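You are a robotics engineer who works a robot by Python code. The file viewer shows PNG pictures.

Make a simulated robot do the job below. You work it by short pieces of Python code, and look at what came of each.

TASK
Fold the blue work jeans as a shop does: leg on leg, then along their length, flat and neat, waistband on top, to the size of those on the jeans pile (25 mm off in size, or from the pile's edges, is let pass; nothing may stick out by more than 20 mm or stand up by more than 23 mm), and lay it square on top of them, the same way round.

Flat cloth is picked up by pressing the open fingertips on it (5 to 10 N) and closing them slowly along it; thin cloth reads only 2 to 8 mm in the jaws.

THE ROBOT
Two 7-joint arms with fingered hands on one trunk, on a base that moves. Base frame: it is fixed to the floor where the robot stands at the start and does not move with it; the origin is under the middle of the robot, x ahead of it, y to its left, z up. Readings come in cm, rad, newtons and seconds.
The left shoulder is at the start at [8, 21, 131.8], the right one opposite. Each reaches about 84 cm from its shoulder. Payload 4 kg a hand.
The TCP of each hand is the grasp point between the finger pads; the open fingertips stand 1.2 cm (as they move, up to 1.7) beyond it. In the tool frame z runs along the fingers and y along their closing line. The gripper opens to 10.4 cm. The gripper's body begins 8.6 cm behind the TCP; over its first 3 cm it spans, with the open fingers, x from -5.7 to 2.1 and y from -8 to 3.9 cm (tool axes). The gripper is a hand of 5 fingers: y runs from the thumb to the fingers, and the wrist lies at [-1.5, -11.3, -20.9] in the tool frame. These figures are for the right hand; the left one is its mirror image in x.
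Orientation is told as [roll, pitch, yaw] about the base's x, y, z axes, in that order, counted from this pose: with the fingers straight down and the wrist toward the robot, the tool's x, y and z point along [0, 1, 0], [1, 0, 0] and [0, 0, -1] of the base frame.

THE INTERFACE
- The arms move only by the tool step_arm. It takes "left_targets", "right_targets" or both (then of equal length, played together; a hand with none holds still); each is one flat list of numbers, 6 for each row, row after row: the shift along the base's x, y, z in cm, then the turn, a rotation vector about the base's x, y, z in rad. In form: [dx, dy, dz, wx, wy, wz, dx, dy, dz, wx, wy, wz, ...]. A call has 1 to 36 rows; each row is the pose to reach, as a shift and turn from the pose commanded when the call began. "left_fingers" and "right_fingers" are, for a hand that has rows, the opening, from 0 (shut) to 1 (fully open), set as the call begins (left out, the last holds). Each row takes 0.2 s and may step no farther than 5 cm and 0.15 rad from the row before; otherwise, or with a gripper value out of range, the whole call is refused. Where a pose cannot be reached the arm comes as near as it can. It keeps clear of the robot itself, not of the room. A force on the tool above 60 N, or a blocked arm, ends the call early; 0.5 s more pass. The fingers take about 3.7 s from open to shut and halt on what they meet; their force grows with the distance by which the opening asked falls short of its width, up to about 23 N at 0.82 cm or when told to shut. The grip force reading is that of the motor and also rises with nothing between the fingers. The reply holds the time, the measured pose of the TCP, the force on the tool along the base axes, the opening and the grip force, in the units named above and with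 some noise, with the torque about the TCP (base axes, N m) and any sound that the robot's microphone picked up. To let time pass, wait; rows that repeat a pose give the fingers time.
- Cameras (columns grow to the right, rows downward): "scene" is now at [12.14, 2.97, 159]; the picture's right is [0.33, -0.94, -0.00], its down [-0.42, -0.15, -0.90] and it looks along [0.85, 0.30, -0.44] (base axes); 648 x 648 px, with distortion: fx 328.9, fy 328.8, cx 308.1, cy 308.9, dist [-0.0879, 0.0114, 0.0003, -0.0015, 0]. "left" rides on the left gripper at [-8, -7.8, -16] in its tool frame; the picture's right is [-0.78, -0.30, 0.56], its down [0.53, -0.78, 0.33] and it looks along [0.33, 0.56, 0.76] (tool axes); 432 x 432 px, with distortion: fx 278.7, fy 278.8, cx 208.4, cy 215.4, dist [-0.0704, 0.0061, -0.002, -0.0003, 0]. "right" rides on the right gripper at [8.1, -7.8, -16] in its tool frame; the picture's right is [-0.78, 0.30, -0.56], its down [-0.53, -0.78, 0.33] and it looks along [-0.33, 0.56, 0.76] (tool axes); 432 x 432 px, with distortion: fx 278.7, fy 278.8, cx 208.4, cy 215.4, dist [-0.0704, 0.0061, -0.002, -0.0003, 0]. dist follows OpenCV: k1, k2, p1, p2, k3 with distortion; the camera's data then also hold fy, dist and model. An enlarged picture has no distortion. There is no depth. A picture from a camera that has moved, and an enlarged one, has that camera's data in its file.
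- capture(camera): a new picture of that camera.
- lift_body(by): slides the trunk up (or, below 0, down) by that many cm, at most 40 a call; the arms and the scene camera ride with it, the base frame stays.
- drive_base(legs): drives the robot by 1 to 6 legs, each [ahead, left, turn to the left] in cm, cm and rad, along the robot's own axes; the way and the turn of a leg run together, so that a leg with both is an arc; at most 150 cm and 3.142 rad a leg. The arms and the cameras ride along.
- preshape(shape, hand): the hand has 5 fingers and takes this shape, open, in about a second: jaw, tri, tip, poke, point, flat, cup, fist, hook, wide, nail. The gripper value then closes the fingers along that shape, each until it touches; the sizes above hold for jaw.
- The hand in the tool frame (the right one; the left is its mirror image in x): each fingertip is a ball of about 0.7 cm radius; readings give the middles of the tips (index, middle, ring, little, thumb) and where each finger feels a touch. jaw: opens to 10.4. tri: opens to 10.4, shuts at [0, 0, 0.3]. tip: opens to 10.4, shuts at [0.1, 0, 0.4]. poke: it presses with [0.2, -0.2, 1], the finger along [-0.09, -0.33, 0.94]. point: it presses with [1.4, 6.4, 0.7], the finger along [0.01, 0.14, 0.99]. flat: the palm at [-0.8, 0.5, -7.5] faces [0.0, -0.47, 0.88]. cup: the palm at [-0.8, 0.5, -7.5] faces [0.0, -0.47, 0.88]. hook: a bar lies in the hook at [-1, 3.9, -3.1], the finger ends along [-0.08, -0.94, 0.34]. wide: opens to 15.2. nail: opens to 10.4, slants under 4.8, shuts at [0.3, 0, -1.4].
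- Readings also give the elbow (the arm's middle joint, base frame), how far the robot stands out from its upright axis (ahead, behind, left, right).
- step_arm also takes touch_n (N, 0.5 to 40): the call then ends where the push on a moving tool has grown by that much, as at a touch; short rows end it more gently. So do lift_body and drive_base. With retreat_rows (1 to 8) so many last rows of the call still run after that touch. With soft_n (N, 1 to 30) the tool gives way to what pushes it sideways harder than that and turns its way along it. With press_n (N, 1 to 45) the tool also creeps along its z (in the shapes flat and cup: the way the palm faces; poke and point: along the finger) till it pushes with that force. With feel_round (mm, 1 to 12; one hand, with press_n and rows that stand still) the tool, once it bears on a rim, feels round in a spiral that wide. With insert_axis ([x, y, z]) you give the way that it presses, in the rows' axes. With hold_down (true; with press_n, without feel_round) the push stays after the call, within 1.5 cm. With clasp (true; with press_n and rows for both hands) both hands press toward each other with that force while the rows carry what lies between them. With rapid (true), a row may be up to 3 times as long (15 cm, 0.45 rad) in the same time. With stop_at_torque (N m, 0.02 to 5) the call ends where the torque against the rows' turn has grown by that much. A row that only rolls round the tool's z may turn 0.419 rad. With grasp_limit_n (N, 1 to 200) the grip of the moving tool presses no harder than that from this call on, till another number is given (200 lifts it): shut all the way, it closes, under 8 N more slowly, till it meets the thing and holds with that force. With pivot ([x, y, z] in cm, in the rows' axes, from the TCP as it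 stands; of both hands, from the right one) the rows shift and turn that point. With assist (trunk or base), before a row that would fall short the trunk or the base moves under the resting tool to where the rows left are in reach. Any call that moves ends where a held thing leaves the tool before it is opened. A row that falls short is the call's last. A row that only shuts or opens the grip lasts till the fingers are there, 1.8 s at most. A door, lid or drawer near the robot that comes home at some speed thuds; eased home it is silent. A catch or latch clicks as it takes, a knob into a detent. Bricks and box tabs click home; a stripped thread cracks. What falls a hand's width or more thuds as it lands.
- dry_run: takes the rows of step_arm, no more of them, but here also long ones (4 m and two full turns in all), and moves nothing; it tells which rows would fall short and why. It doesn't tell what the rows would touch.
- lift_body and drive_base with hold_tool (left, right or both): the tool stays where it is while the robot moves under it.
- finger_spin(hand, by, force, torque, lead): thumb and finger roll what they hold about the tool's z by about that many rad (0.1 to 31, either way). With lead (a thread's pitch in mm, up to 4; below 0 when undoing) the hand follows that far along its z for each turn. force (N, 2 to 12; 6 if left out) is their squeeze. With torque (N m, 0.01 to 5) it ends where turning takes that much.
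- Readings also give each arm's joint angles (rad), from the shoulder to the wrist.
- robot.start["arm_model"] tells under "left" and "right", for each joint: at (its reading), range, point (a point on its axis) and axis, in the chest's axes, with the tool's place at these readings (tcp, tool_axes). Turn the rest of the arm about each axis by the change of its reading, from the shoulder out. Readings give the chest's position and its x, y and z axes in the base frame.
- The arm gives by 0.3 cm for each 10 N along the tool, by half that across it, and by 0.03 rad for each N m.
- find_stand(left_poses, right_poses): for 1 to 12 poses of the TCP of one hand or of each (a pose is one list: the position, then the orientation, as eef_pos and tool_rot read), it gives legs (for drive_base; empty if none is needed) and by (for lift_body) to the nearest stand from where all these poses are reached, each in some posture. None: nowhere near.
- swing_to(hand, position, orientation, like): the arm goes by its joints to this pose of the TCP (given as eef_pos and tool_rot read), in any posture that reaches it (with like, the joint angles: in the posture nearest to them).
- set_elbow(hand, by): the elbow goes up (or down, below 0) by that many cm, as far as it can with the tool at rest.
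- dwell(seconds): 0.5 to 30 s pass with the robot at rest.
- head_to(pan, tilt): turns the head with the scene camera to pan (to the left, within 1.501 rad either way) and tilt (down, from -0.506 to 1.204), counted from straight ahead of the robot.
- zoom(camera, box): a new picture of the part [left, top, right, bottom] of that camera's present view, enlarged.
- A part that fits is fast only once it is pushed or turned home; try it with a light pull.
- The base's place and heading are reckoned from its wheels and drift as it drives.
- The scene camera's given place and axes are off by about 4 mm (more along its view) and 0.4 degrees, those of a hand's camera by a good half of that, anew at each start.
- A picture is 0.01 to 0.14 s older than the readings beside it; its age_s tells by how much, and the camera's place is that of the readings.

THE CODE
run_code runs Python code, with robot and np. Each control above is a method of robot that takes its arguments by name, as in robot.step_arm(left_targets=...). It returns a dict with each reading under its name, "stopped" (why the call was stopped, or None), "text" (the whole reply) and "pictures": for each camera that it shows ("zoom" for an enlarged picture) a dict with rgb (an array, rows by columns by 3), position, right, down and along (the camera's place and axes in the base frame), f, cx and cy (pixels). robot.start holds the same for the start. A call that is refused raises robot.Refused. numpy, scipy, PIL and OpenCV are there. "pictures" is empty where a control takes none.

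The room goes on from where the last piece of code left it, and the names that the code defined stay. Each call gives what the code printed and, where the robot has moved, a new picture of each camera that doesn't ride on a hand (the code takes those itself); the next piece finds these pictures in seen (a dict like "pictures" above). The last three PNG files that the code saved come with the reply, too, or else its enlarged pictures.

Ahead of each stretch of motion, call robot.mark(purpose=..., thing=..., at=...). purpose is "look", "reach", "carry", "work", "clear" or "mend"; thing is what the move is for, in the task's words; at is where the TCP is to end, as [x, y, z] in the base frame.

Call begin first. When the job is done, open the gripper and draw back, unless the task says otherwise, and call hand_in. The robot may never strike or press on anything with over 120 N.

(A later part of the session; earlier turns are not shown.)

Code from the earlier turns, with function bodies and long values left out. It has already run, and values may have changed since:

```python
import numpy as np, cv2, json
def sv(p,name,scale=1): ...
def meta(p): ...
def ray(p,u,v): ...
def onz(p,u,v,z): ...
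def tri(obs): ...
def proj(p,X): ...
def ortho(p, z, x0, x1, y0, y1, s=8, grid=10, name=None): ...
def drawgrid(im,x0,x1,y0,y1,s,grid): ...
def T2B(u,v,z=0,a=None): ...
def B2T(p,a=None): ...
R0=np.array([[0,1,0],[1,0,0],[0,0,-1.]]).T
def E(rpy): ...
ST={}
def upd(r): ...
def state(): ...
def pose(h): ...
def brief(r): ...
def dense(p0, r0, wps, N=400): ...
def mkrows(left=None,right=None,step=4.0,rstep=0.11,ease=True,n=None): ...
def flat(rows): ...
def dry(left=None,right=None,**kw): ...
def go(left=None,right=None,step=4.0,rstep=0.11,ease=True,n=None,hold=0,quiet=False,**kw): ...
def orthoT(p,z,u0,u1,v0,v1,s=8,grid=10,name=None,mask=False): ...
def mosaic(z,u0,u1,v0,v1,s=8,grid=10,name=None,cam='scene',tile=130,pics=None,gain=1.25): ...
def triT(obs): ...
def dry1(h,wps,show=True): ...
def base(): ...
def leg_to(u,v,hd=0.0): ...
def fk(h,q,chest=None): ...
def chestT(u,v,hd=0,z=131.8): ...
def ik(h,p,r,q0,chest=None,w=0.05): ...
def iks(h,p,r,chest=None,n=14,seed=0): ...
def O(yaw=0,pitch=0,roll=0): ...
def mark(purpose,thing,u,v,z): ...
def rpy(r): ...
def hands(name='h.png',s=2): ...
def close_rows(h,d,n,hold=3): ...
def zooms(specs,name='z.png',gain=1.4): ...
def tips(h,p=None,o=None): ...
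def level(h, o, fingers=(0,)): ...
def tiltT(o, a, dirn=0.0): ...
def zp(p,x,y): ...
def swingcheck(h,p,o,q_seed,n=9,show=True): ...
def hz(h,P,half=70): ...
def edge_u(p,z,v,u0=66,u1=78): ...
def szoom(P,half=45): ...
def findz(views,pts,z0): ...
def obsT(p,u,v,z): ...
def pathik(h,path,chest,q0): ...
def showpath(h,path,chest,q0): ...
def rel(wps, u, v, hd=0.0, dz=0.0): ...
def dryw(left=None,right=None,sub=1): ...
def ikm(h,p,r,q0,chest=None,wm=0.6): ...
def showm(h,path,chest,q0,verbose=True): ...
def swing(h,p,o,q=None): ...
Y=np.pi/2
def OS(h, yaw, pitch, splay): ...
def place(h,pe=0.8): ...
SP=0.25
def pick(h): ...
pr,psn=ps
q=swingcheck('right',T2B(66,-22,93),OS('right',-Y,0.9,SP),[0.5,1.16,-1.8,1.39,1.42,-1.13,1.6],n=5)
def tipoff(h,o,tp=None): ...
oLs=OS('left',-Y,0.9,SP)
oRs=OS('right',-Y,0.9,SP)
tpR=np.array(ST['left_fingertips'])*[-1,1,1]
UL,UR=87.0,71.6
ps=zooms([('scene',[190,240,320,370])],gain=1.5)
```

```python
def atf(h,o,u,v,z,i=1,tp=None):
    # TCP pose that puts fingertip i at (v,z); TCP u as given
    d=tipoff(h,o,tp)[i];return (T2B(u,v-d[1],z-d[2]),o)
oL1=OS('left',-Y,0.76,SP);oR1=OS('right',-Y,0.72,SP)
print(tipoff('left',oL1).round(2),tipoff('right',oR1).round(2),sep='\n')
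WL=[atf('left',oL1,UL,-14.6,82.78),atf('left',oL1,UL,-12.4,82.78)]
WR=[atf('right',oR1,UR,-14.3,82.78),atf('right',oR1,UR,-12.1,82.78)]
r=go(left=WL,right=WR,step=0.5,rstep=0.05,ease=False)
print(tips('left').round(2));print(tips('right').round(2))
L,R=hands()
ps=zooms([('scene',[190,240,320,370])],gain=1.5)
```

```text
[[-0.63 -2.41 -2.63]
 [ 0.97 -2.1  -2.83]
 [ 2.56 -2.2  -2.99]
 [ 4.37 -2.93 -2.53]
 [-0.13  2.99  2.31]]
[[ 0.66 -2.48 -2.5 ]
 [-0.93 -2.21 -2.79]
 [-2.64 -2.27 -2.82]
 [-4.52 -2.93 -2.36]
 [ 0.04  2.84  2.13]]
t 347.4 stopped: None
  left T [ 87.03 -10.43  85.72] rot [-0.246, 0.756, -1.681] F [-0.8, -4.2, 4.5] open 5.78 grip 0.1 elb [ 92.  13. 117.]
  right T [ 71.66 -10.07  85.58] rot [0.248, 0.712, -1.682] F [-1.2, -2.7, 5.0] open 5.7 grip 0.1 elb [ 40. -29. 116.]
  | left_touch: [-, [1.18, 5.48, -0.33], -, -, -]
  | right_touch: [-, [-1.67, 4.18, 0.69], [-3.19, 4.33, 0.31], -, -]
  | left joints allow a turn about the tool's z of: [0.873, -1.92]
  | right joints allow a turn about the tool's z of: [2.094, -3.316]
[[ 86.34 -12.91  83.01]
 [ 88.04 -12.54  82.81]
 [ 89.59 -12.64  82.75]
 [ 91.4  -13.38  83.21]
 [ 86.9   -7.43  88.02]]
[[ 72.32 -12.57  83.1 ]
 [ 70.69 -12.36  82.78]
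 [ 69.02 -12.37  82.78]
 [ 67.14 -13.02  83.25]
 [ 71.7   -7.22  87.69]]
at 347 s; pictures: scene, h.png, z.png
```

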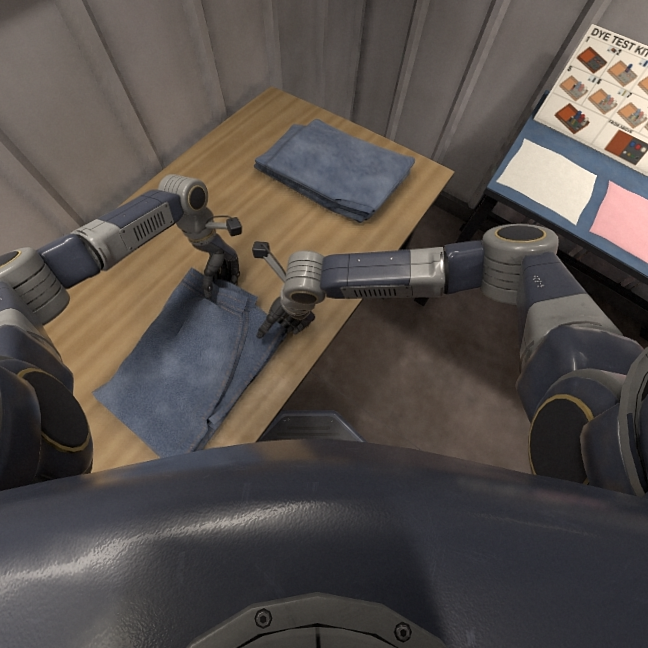

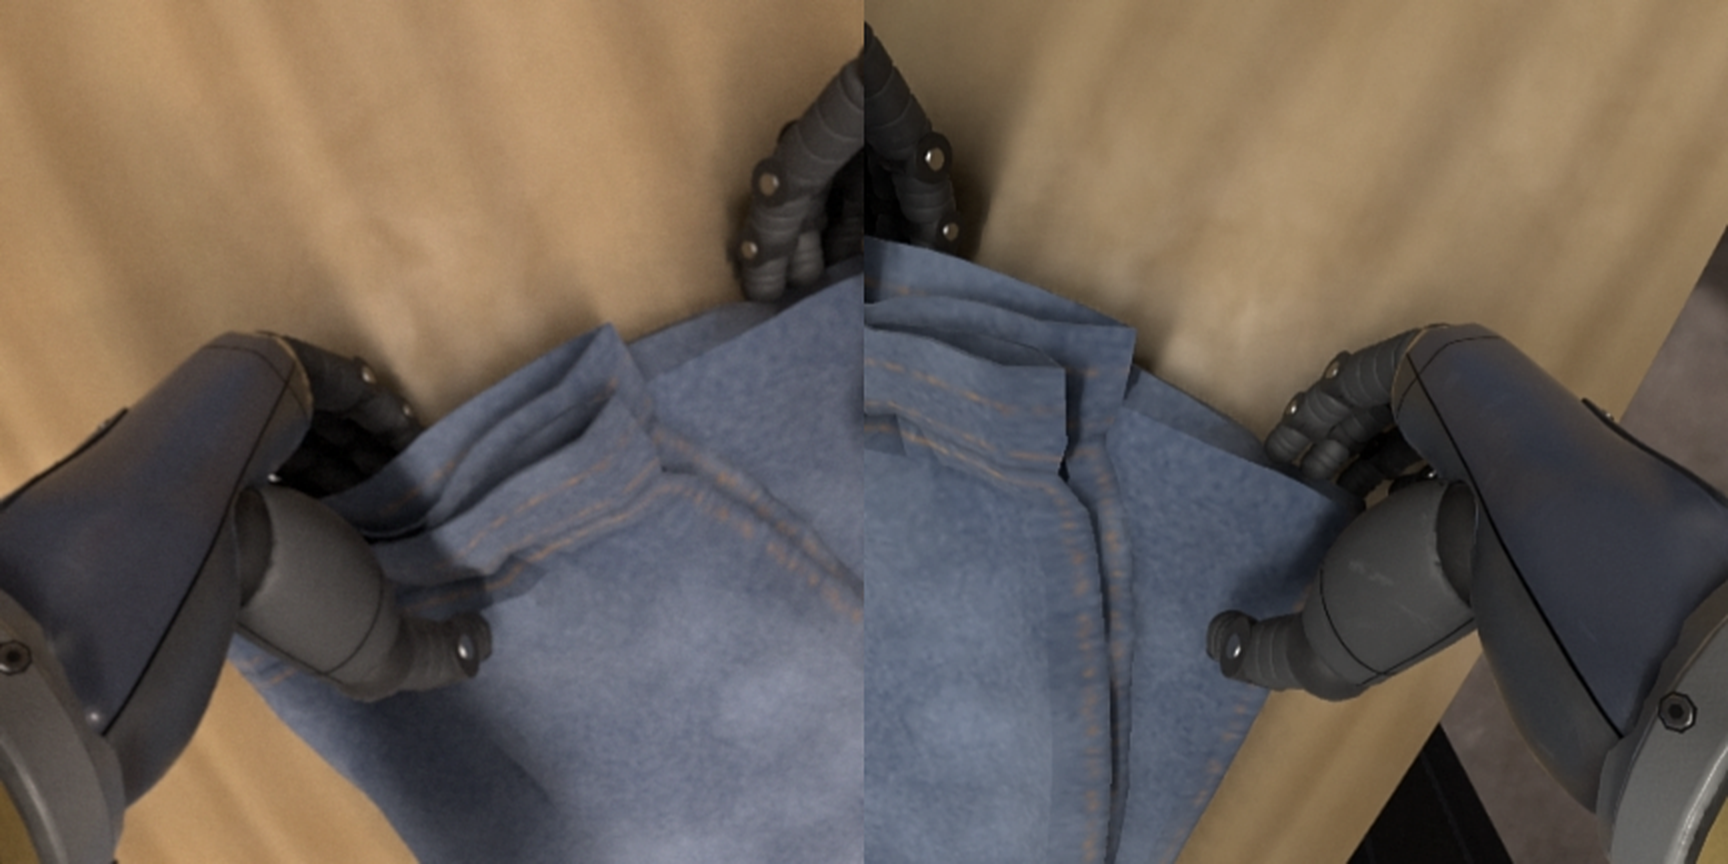

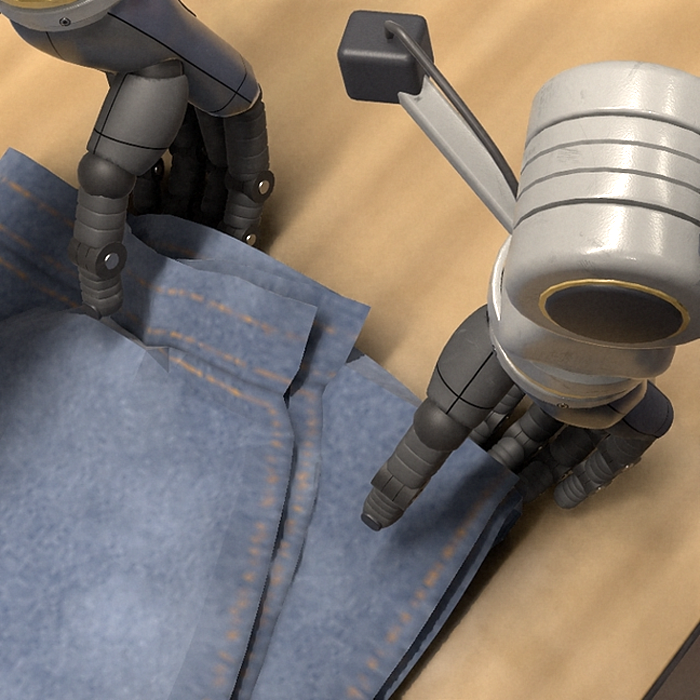

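```python
ps=zooms([('left',[312,90,432,210]),('right',[160,180,280,300])],gain=2.0)
ps2=zooms([('right',[0,70,140,210]),('scene',[255,305,305,355])],gain=2.0,name='z2.png')
```

```text
at 347 s; pictures: z.png, z2.png
```

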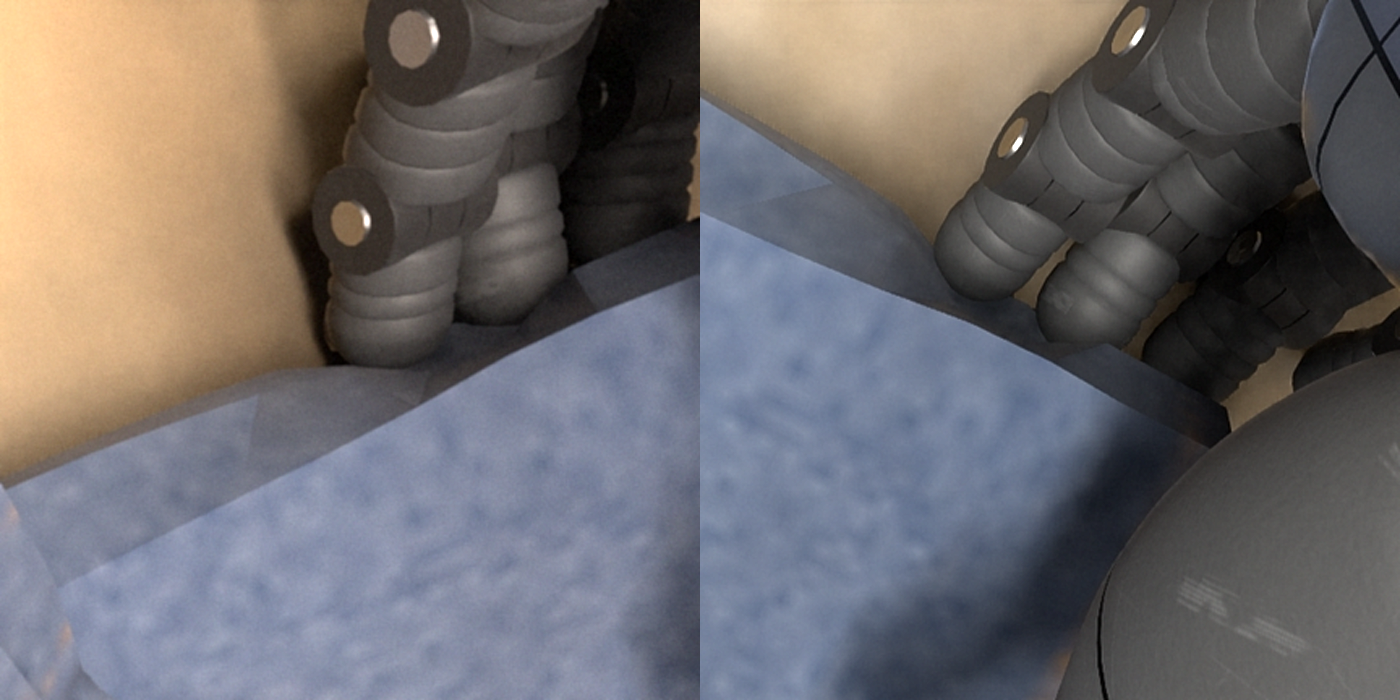

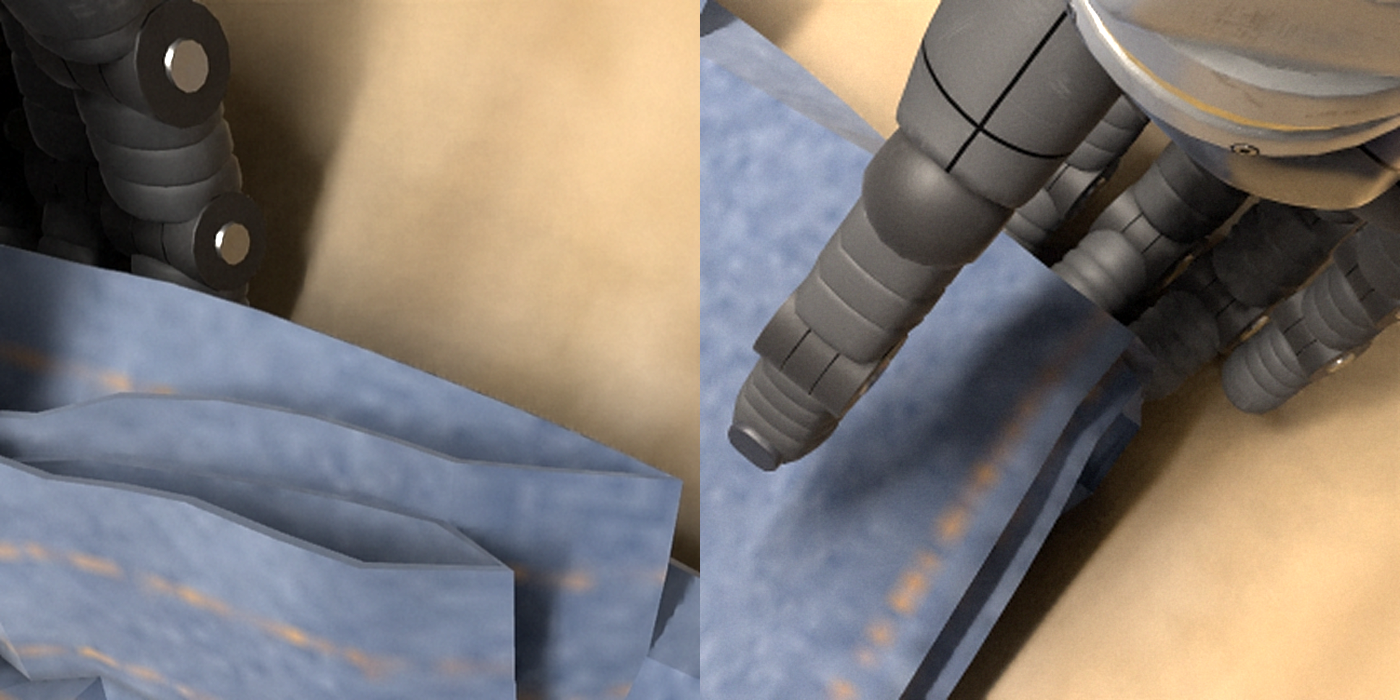

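```python
pl,pr=ps
print('nose row u75',triT([zp(pl,257,396),zp(pr,132,185)]))
for a in [(415,408),(510,355),(430,372)]:
    o_,d_=ray(*zp(pl,*a));
    best=[]
    for b in [(275,325),(360,365),(250,275),(470,420),(160,280)]:
        best.append((b,triT([zp(pl,*a),zp(pr,*b)])))
    print(a,sorted(best,key=lambda x:x[1][1][0])[:2])
psn=ps2[1]
print('corner top',triT([zp(pr,528,445),zp(psn,430,328)]))
print('corner nose',triT([zp(pr,525,410),zp(psn,445,345)]))
print('wb lower near',triT([zp(ps2[0],681,479),obsT(robot.capture(camera='left')['pictures']['left'],78.3,-14.8,85.9)]))
```

```text
nose row u75 (array([ 74.47, -12.54,  83.57]), [0.12, 0.12])
(415, 408) [((160, 280), (array([ 73.79, -12.  ,  85.64]), [0.11, 0.11])), ((275, 325), (array([ 71.71, -11.15,  81.62]), [0.3, 0.3]))]
(510, 355) [((160, 280), (array([ 73.99, -12.58,  88.  ]), [0.01, 0.01])), ((275, 325), (array([ 72.24, -11.94,  84.97]), [0.14, 0.14]))]
(430, 372) [((160, 280), (array([ 73.83, -12.29,  86.25]), [0.06, 0.06])), ((275, 325), (array([ 71.8 , -11.51,  82.4 ]), [0.09, 0.09]))]
corner top (array([ 68.8 , -12.18,  85.31]), [0.02, 0.02])
corner nose (array([ 68.7 , -12.36,  84.28]), [0.01, 0.01])
wb lower near (array([ 78.41, -14.65,  86.29]), [0.19, 0.19])
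at 347 s; pictures: none, as the robot has not moved
```

```python
WL=[atf('left',OS('left',-Y,0.8,SP),UL,-10.4,82.88)]
WR=[atf('right',OS('right',-Y,0.76,SP),UR,-10.2,82.82)]
r=go(left=WL,right=WR,step=0.45,rstep=0.05,ease=False)
print(tips('left').round(2));print(tips('right').round(2))
L,R=hands()
ps=zooms([('scene',[180,245,310,375]),('scene',[245,305,305,365])],gain=1.7)
```

```text
t 348.9 stopped: None
  left T [87.02 -8.45 85.82] rot [-0.251, 0.796, -1.681] F [0.3, -7.4, 2.9] open 5.7 grip 0.1 elb [ 92.  14. 117.]
  right T [71.54 -7.92 85.75] rot [0.251, 0.763, -1.679] F [-1.0, -2.5, 3.1] open 5.7 grip 0.0 elb [ 40. -29. 116.]
  | left_touch: [-, [1.3, 5.4, -0.3], -, -, -]
  | right_touch: [-, [-1.29, 5.27, -0.28], -, -, -]
  | left joints allow a turn about the tool's z of: [1.047, -2.094]
  | right joints allow a turn about the tool's z of: [2.094, -3.491]
[[ 86.34 -10.82  83.22]
 [ 88.06 -10.54  82.94]
 [ 89.58 -10.53  82.75]
 [ 91.47 -11.13  83.11]
 [ 86.89  -5.54  88.23]]
[[ 72.26 -10.29  83.04]
 [ 70.58 -10.06  82.83]
 [ 68.91 -10.08  82.83]
 [ 67.03 -10.76  83.26]
 [ 71.58  -5.18  88.  ]]
at 349 s; pictures: scene, h.png, z.png
```

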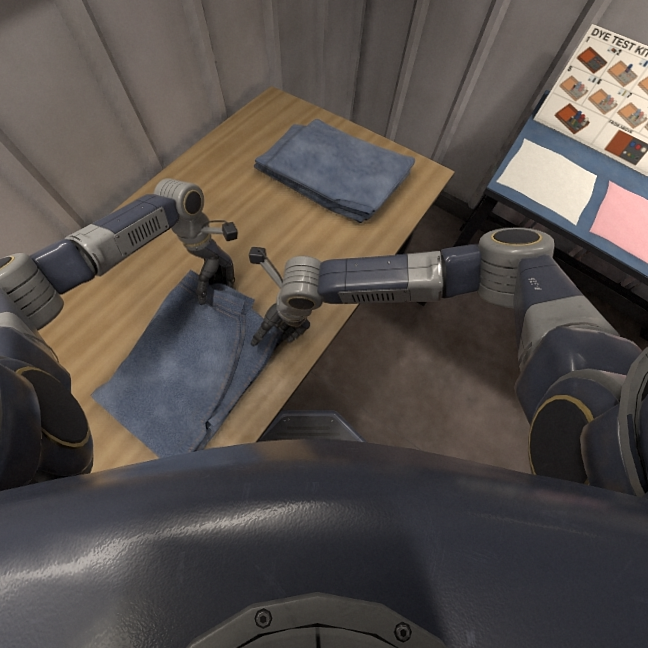

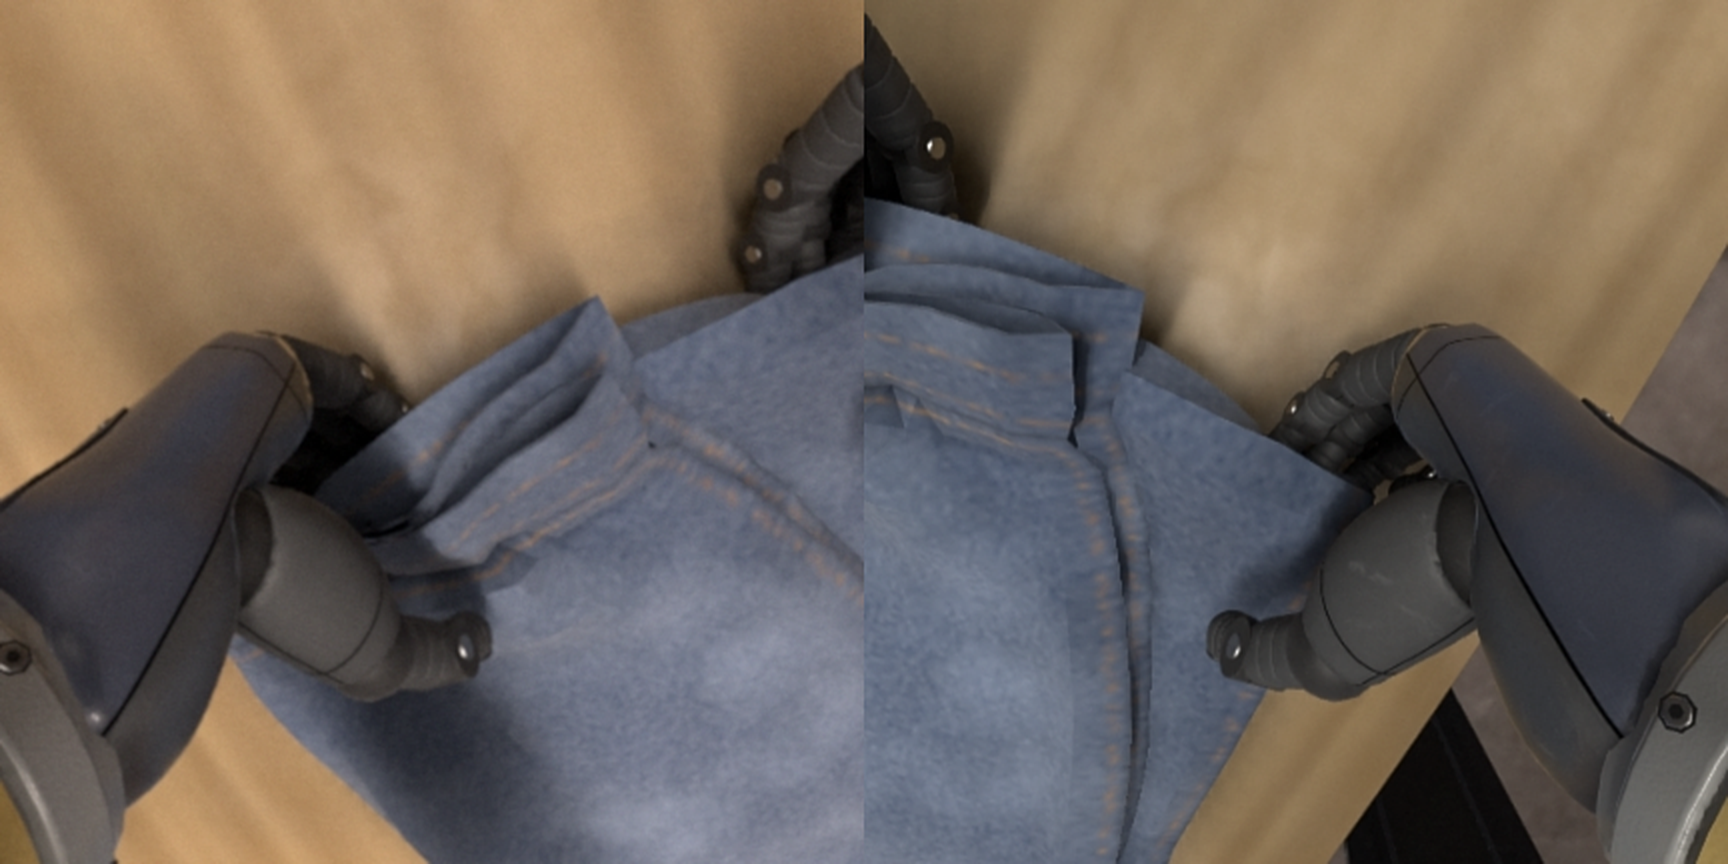

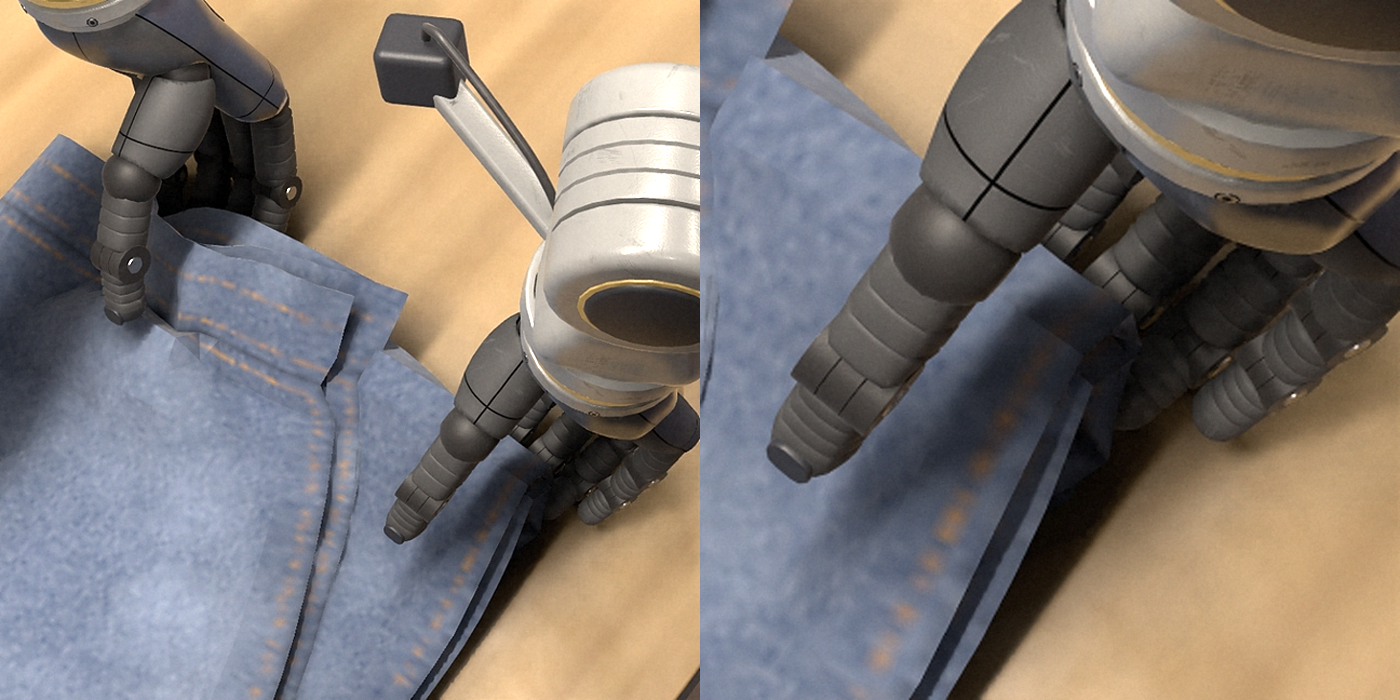

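```python
mark('work','blue work jeans, waistband end',87,-10,86)
def closepath(h,U,v1,z1,p1,y1,n=8,hold=4):
    p0,o0=pose(h);t0=np.array(ST[h+'_fingertips'][1]);t1=np.array([t0[0],y1,0.52]);f0=tips(h)[1];pi0=ST[h+'_tool_rot'][1]
    rows=[]
    for k in range(1,n+1):
        s=k/n;o=OS(h,-Y,pi0+(p1-pi0)*min(1,k/3),SP);d=B2T(o.as_matrix()@R0@(t0+(t1-t0)*s))
        sv=min(1,k/3);sz=s**0.7
        p=T2B(U,f0[1]+(v1-f0[1])*sv-d[1],f0[2]+(z1-f0[2])*sz-d[2]);rows.append(np.r_[p-p0,(o*o0.inv()).as_rotvec()])
    return np.array(rows+[rows[-1]]*hold)
rl=closepath('left',UL,-11.0,84.8,1.0,1.55);rr=closepath('right',UR,-11.0,84.7,1.0,1.3)
print(rl.round(2)[:8],rr.round(2)[:8])
print(robot.dry_run(**flat({'left_targets':rl,'right_targets':rr}))['text'][:200])
r=upd(robot.step_arm(**flat({'left_targets':rl,'right_targets':rr}),left_fingers=0.0,right_fingers=0.0,grasp_limit_n=12));brief(r)
print(tips('left').round(2));print(tips('right').round(2))
L,R=hands()
ps=zooms([('scene',[180,245,310,375]),('scene',[245,300,305,360])],gain=1.7)
```

```text
[[-0.08 -0.53  0.4   0.07 -0.01 -0.  ]
 [-0.14 -1.06  0.6   0.14 -0.02 -0.  ]
 [-0.2  -1.56  0.73  0.2  -0.02 -0.  ]
 [-0.21 -1.72  0.75  0.2  -0.02 -0.  ]
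 [-0.23 -1.88  0.75  0.2  -0.02 -0.  ]
 [-0.25 -2.04  0.75  0.2  -0.02 -0.  ]
 [-0.27 -2.2   0.73  0.2  -0.02 -0.  ]
 [-0.28 -2.36  0.71  0.2  -0.02 -0.  ]] [[-0.03 -0.75  0.4   0.08 -0.01 -0.  ]
 [-0.11 -1.48  0.58  0.16 -0.02 -0.  ]
 [-0.18 -2.18  0.67  0.24 -0.03 -0.  ]
 [-0.2  -2.34  0.66  0.24 -0.03 -0.  ]
 [-0.22 -2.51  0.62  0.24 -0.03 -0.  ]
 [-0.24 -2.68  0.58  0.24 -0.03 -0.  ]
 [-0.26 -2.85  0.52  0.24 -0.03 -0.  ]
 [-0.27 -3.01  0.46  0.24 -0.03 -0.  ]]
every row is in reach
left fingertips at the last pose, as now bent (base frame): [[84.3, -21.8, 83.3], [86.0, -21.6, 83.2], [87.6, -21.8, 82.9], [89.3, -22.7, 83.3], [85.3, -17.9, 89.4]]
right finger
t 352.4 stopped: None
  left T [ 86.86 -10.64  86.45] rot [-0.251, 1.014, -1.679] F [-0.7, -1.5, -1.2] open 0.0 grip 11.6 elb [ 90.   7. 118.]
  right T [ 71.66 -10.86  86.08] rot [0.255, 1.005, -1.677] F [-0.6, 2.8, 0.3] open 0.0 grip 11.7 elb [ 37. -29. 115.]
  | left joints allow a turn about the tool's z of: [0.524, -1.571]
  | right joints allow a turn about the tool's z of: [1.396, -0.873]
[[ 86.15 -10.61  85.98]
 [ 87.83 -10.15  85.65]
 [ 89.63 -10.07  86.12]
 [ 91.38 -10.88  86.28]
 [ 86.84  -9.74  87.1 ]]
[[ 72.5  -10.88  85.41]
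 [ 70.75 -10.34  85.26]
 [ 69.12 -10.21  85.65]
 [ 67.2  -11.08  85.95]
 [ 71.84  -9.7   87.24]]
at 352 s; pictures: scene, h.png, z.png
```

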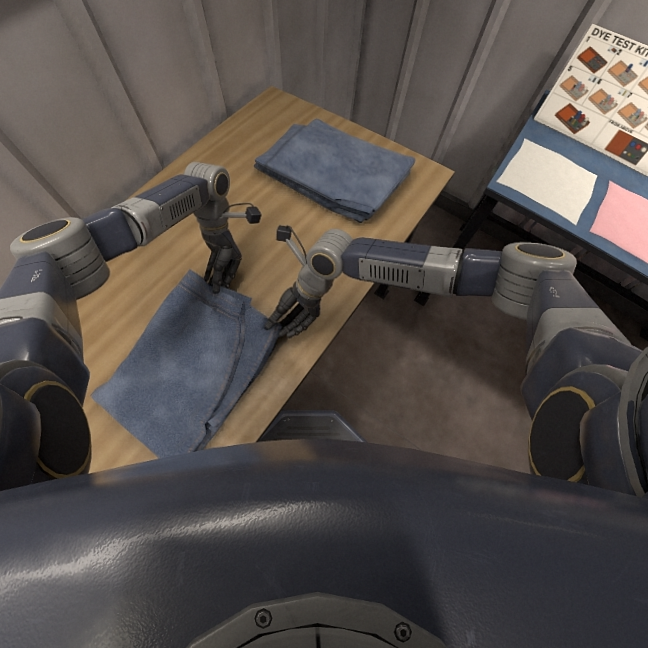

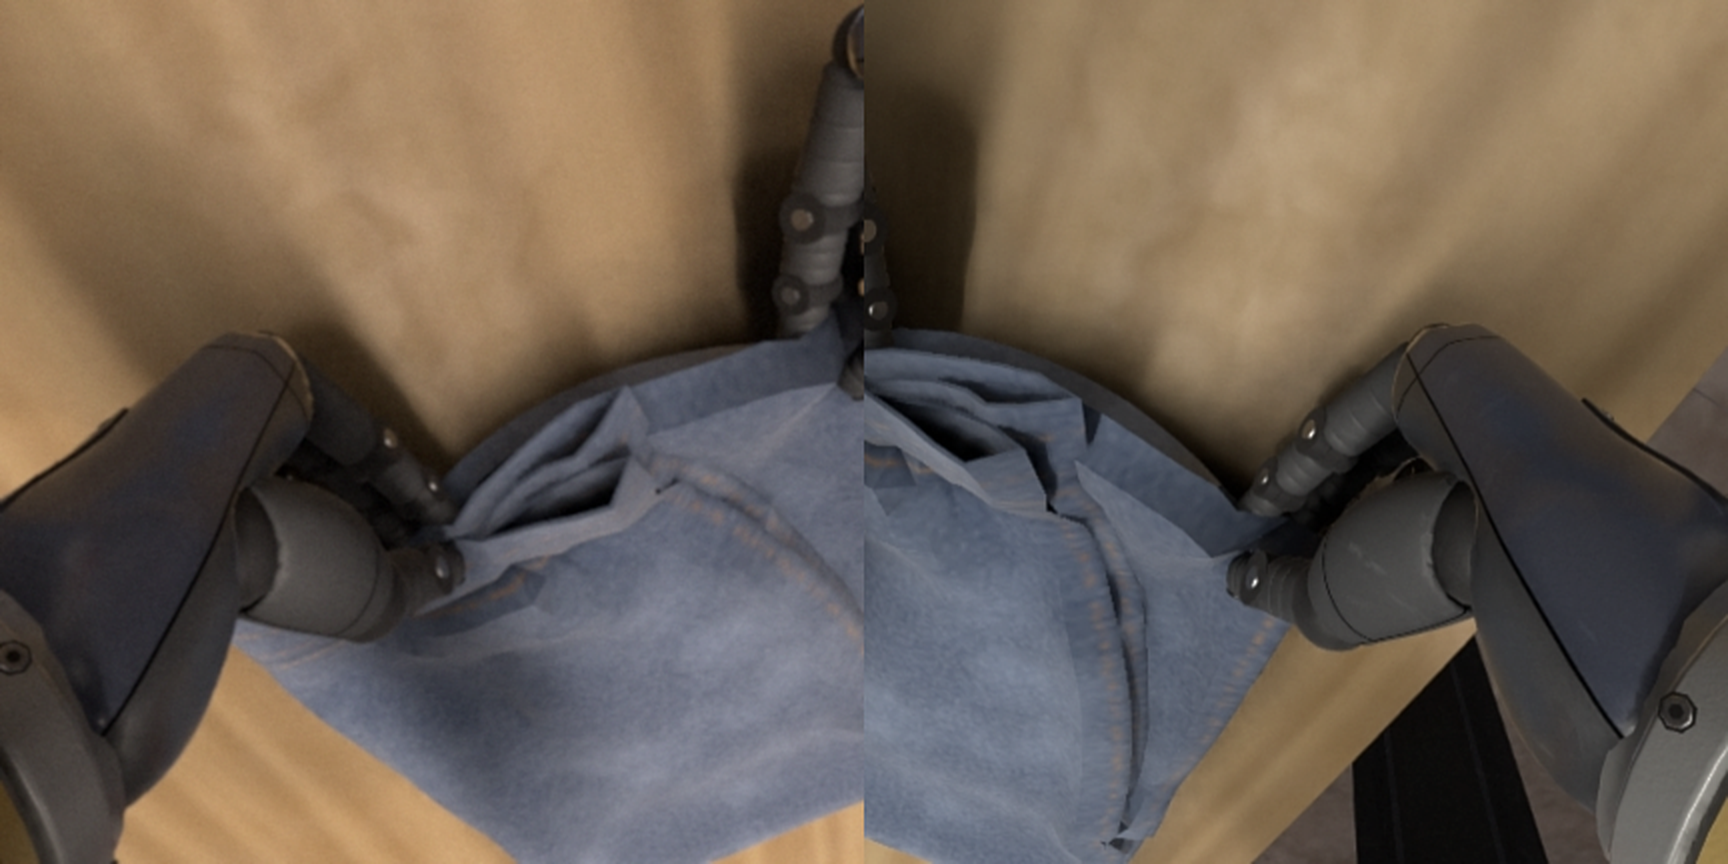

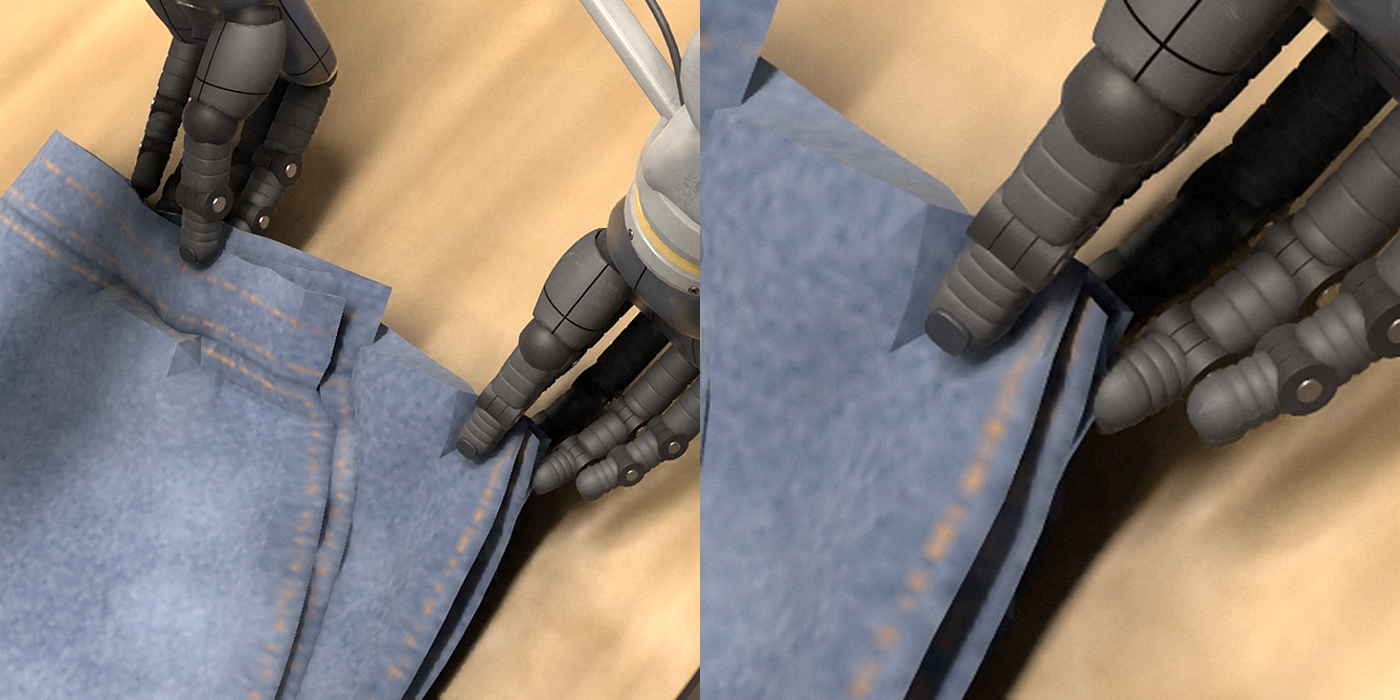

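```python
print(ST['left_fingertips'],ST['right_fingertips'])
ps=zooms([('left',[170,210,270,310]),('right',[150,220,250,320])],gain=2.4)
ps2=zooms([('scene',[190,262,245,317]),('right',[0,130,90,220])],gain=2.2,name='z2.png')
```

```text
[[-0.62, 0.39, 0.44], [1.15, 0.42, 0.57], [2.84, -0.02, -0.06], [4.35, 0.27, -1.24], [0.08, -1.03, 0.41]] [[0.73, 0.58, 0.54], [-1.09, 0.41, 0.62], [-2.65, 0.01, 0.12], [-4.29, 0.22, -1.22], [0.09, -1.6, 0.39]]
at 352 s; pictures: z.png, z2.png
```

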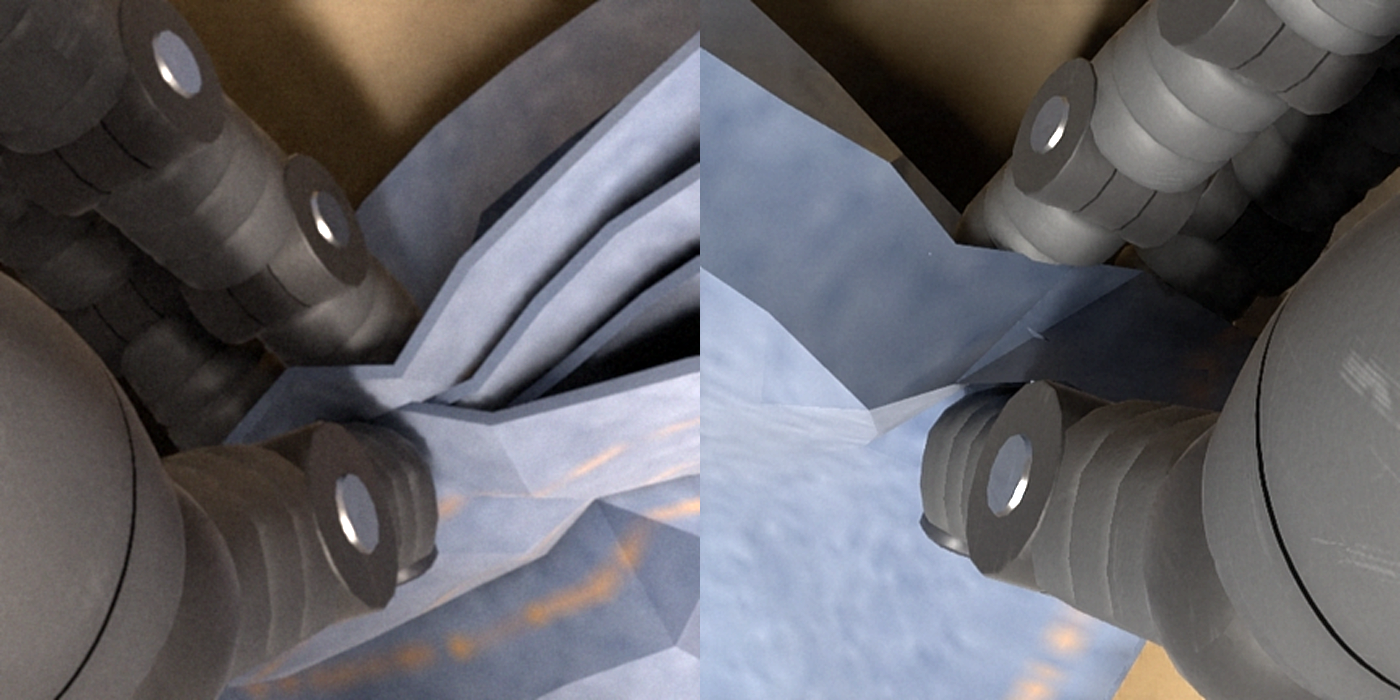

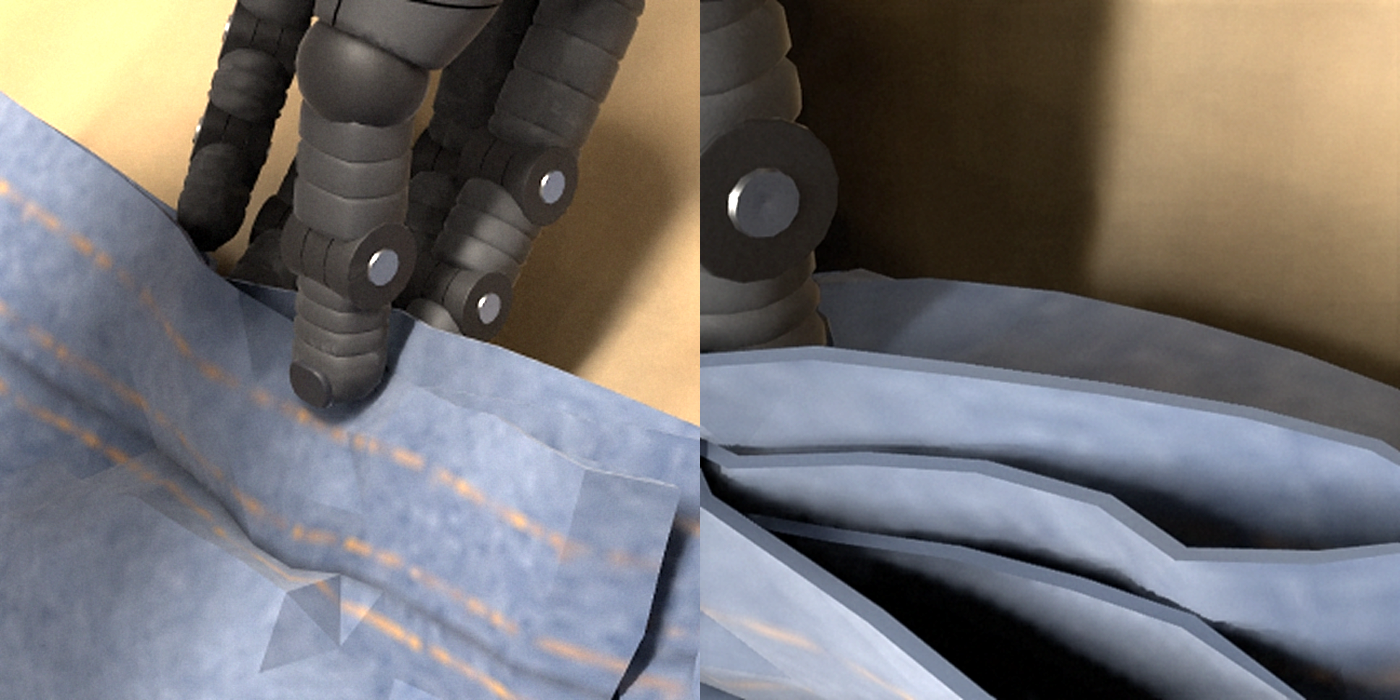

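```python
mark('mend','blue work jeans, waistband end',87,-8.5,86)
tpO=np.array([[-0.6,3.75,0.72],[1.1,3.75,0.75],[2.75,3.85,0.4],[4.2,3.9,-0.95],[0,-3.9,0.55]])
oL1=OS('left',-Y,0.82,SP)
WL=[(T2B(UL,-13.0,86.8),OS('left',-Y,0.95,SP)),(T2B(UL,-13.6,86.7),OS('left',-Y,0.88,SP)),atf('left',oL1,UL,-15.0,83.05,tp=tpO)]
oR=pose('right')[1]
WR=[(T2B(UR,-10.9,87.5),oR),(T2B(UR+0.4,-10.8,91),OS('right',-Y,0.9,SP)),(T2B(UR+1.0,-10.5,94),OS('right',-Y,0.8,SP))]
r=go(left=WL,right=WR,step=0.9,rstep=0.05,left_fingers=0.6)
print(tips('left').round(2));print(tips('right').round(2));print(ST['left_fingertips'])
L,R=hands()
ps=zooms([('scene',[170,235,320,385])],gain=1.7)
```

```text
t 355.9 stopped: None
  left T [ 86.98 -13.17  86.44] rot [-0.258, 0.817, -1.689] F [-0.9, -2.8, -1.4] open 6.32 grip 0.0 elb [ 91.   9. 118.]
  right T [ 72.6  -10.41  93.95] rot [0.243, 0.803, -1.691] F [1.9, 1.7, -4.0] open 0.0 grip 12.4 elb [ 40. -31. 120.]
  | left joints allow a turn about the tool's z of: [0.698, -1.745]
  | right joints allow a turn about the tool's z of: [1.745, -6.283]
[[ 86.25 -15.63  83.5 ]
 [ 87.89 -15.33  83.16]
 [ 89.49 -15.34  83.12]
 [ 91.33 -16.12  83.5 ]
 [ 86.91 -10.31  89.12]]
[[ 73.44 -10.54  93.27]
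 [ 71.74 -10.27  92.93]
 [ 70.06  -9.85  93.42]
 [ 68.14 -10.63  93.9 ]
 [ 72.8   -9.09  94.78]]
[[-0.63, 3.83, 0.39], [1.07, 3.86, 0.42], [2.62, 3.89, 0.04], [4.2, 4.14, -1.22], [-0.03, -3.91, 0.27]]
at 356 s; pictures: scene, h.png, z.png
```

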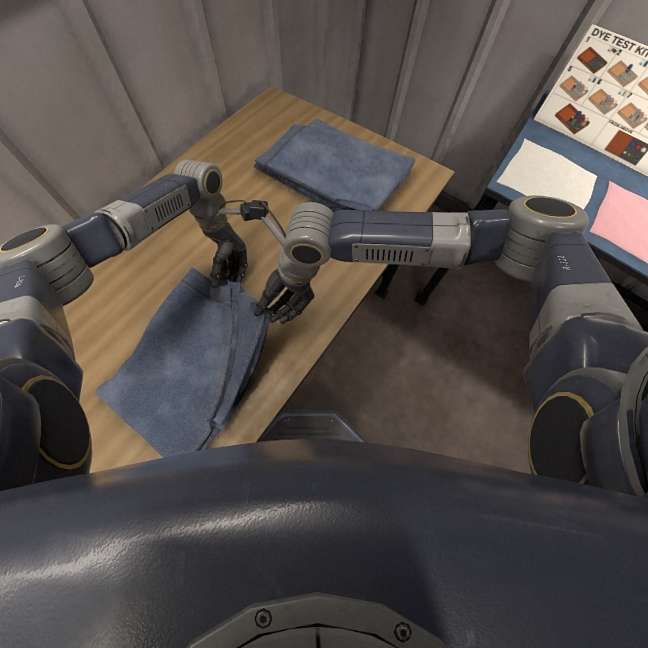

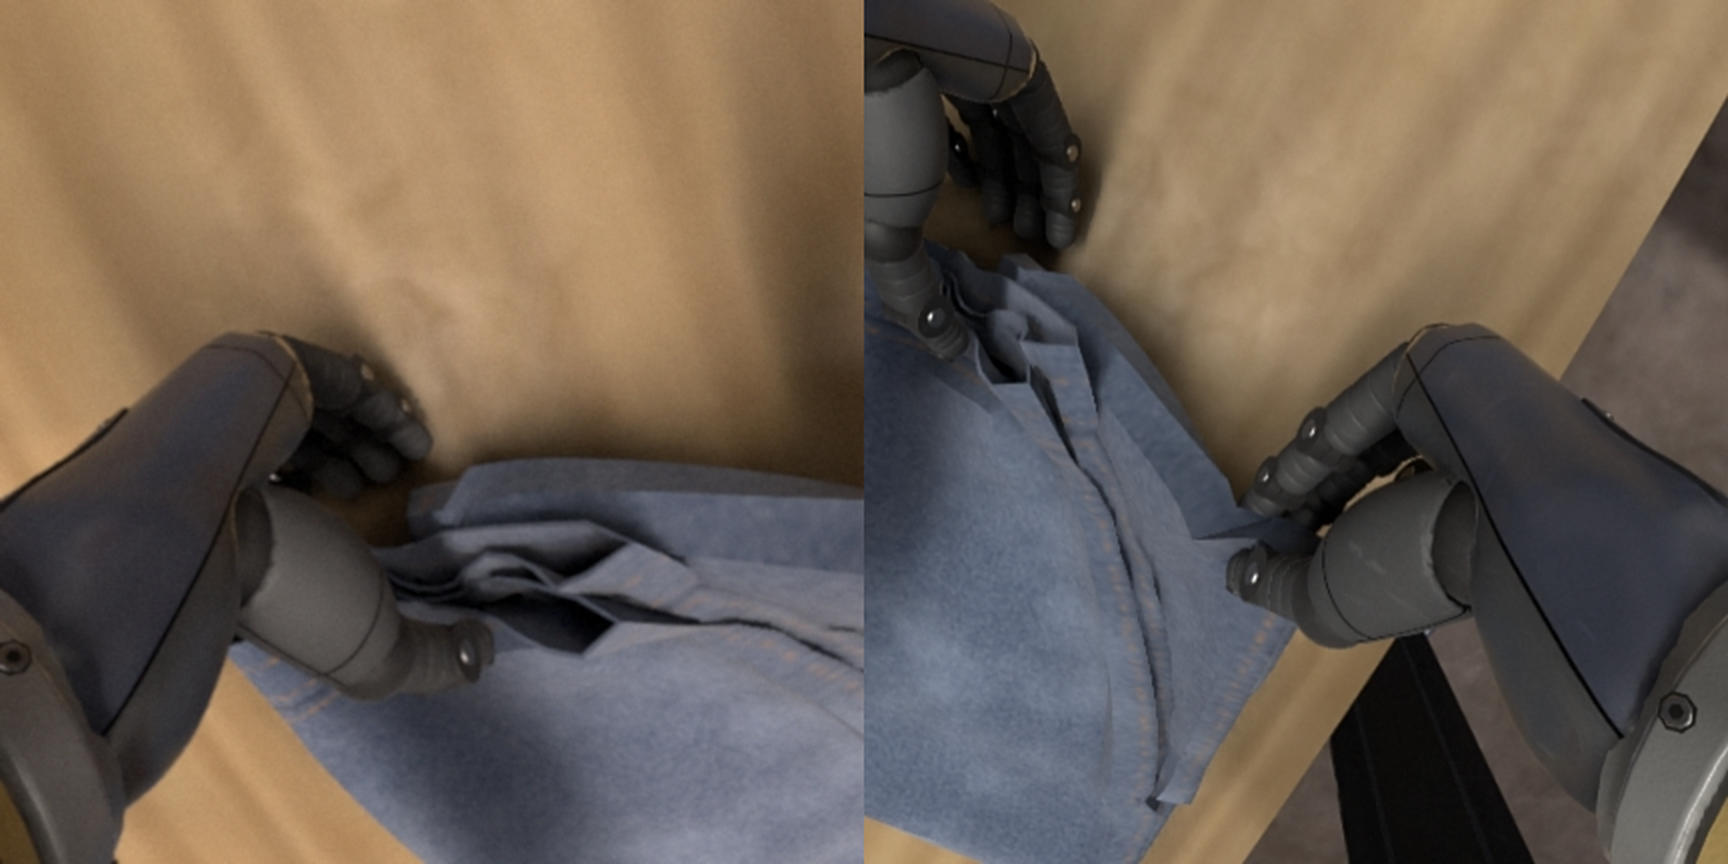

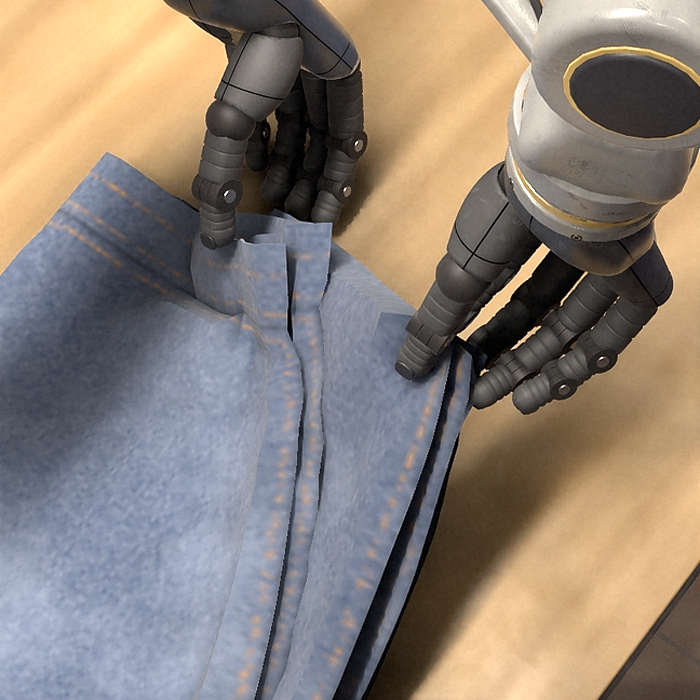

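```python
ps=zooms([('left',[180,200,340,360]),('right',[10,90,150,230])],gain=1.9)
```

```text
at 356 s; pictures: z.png
```

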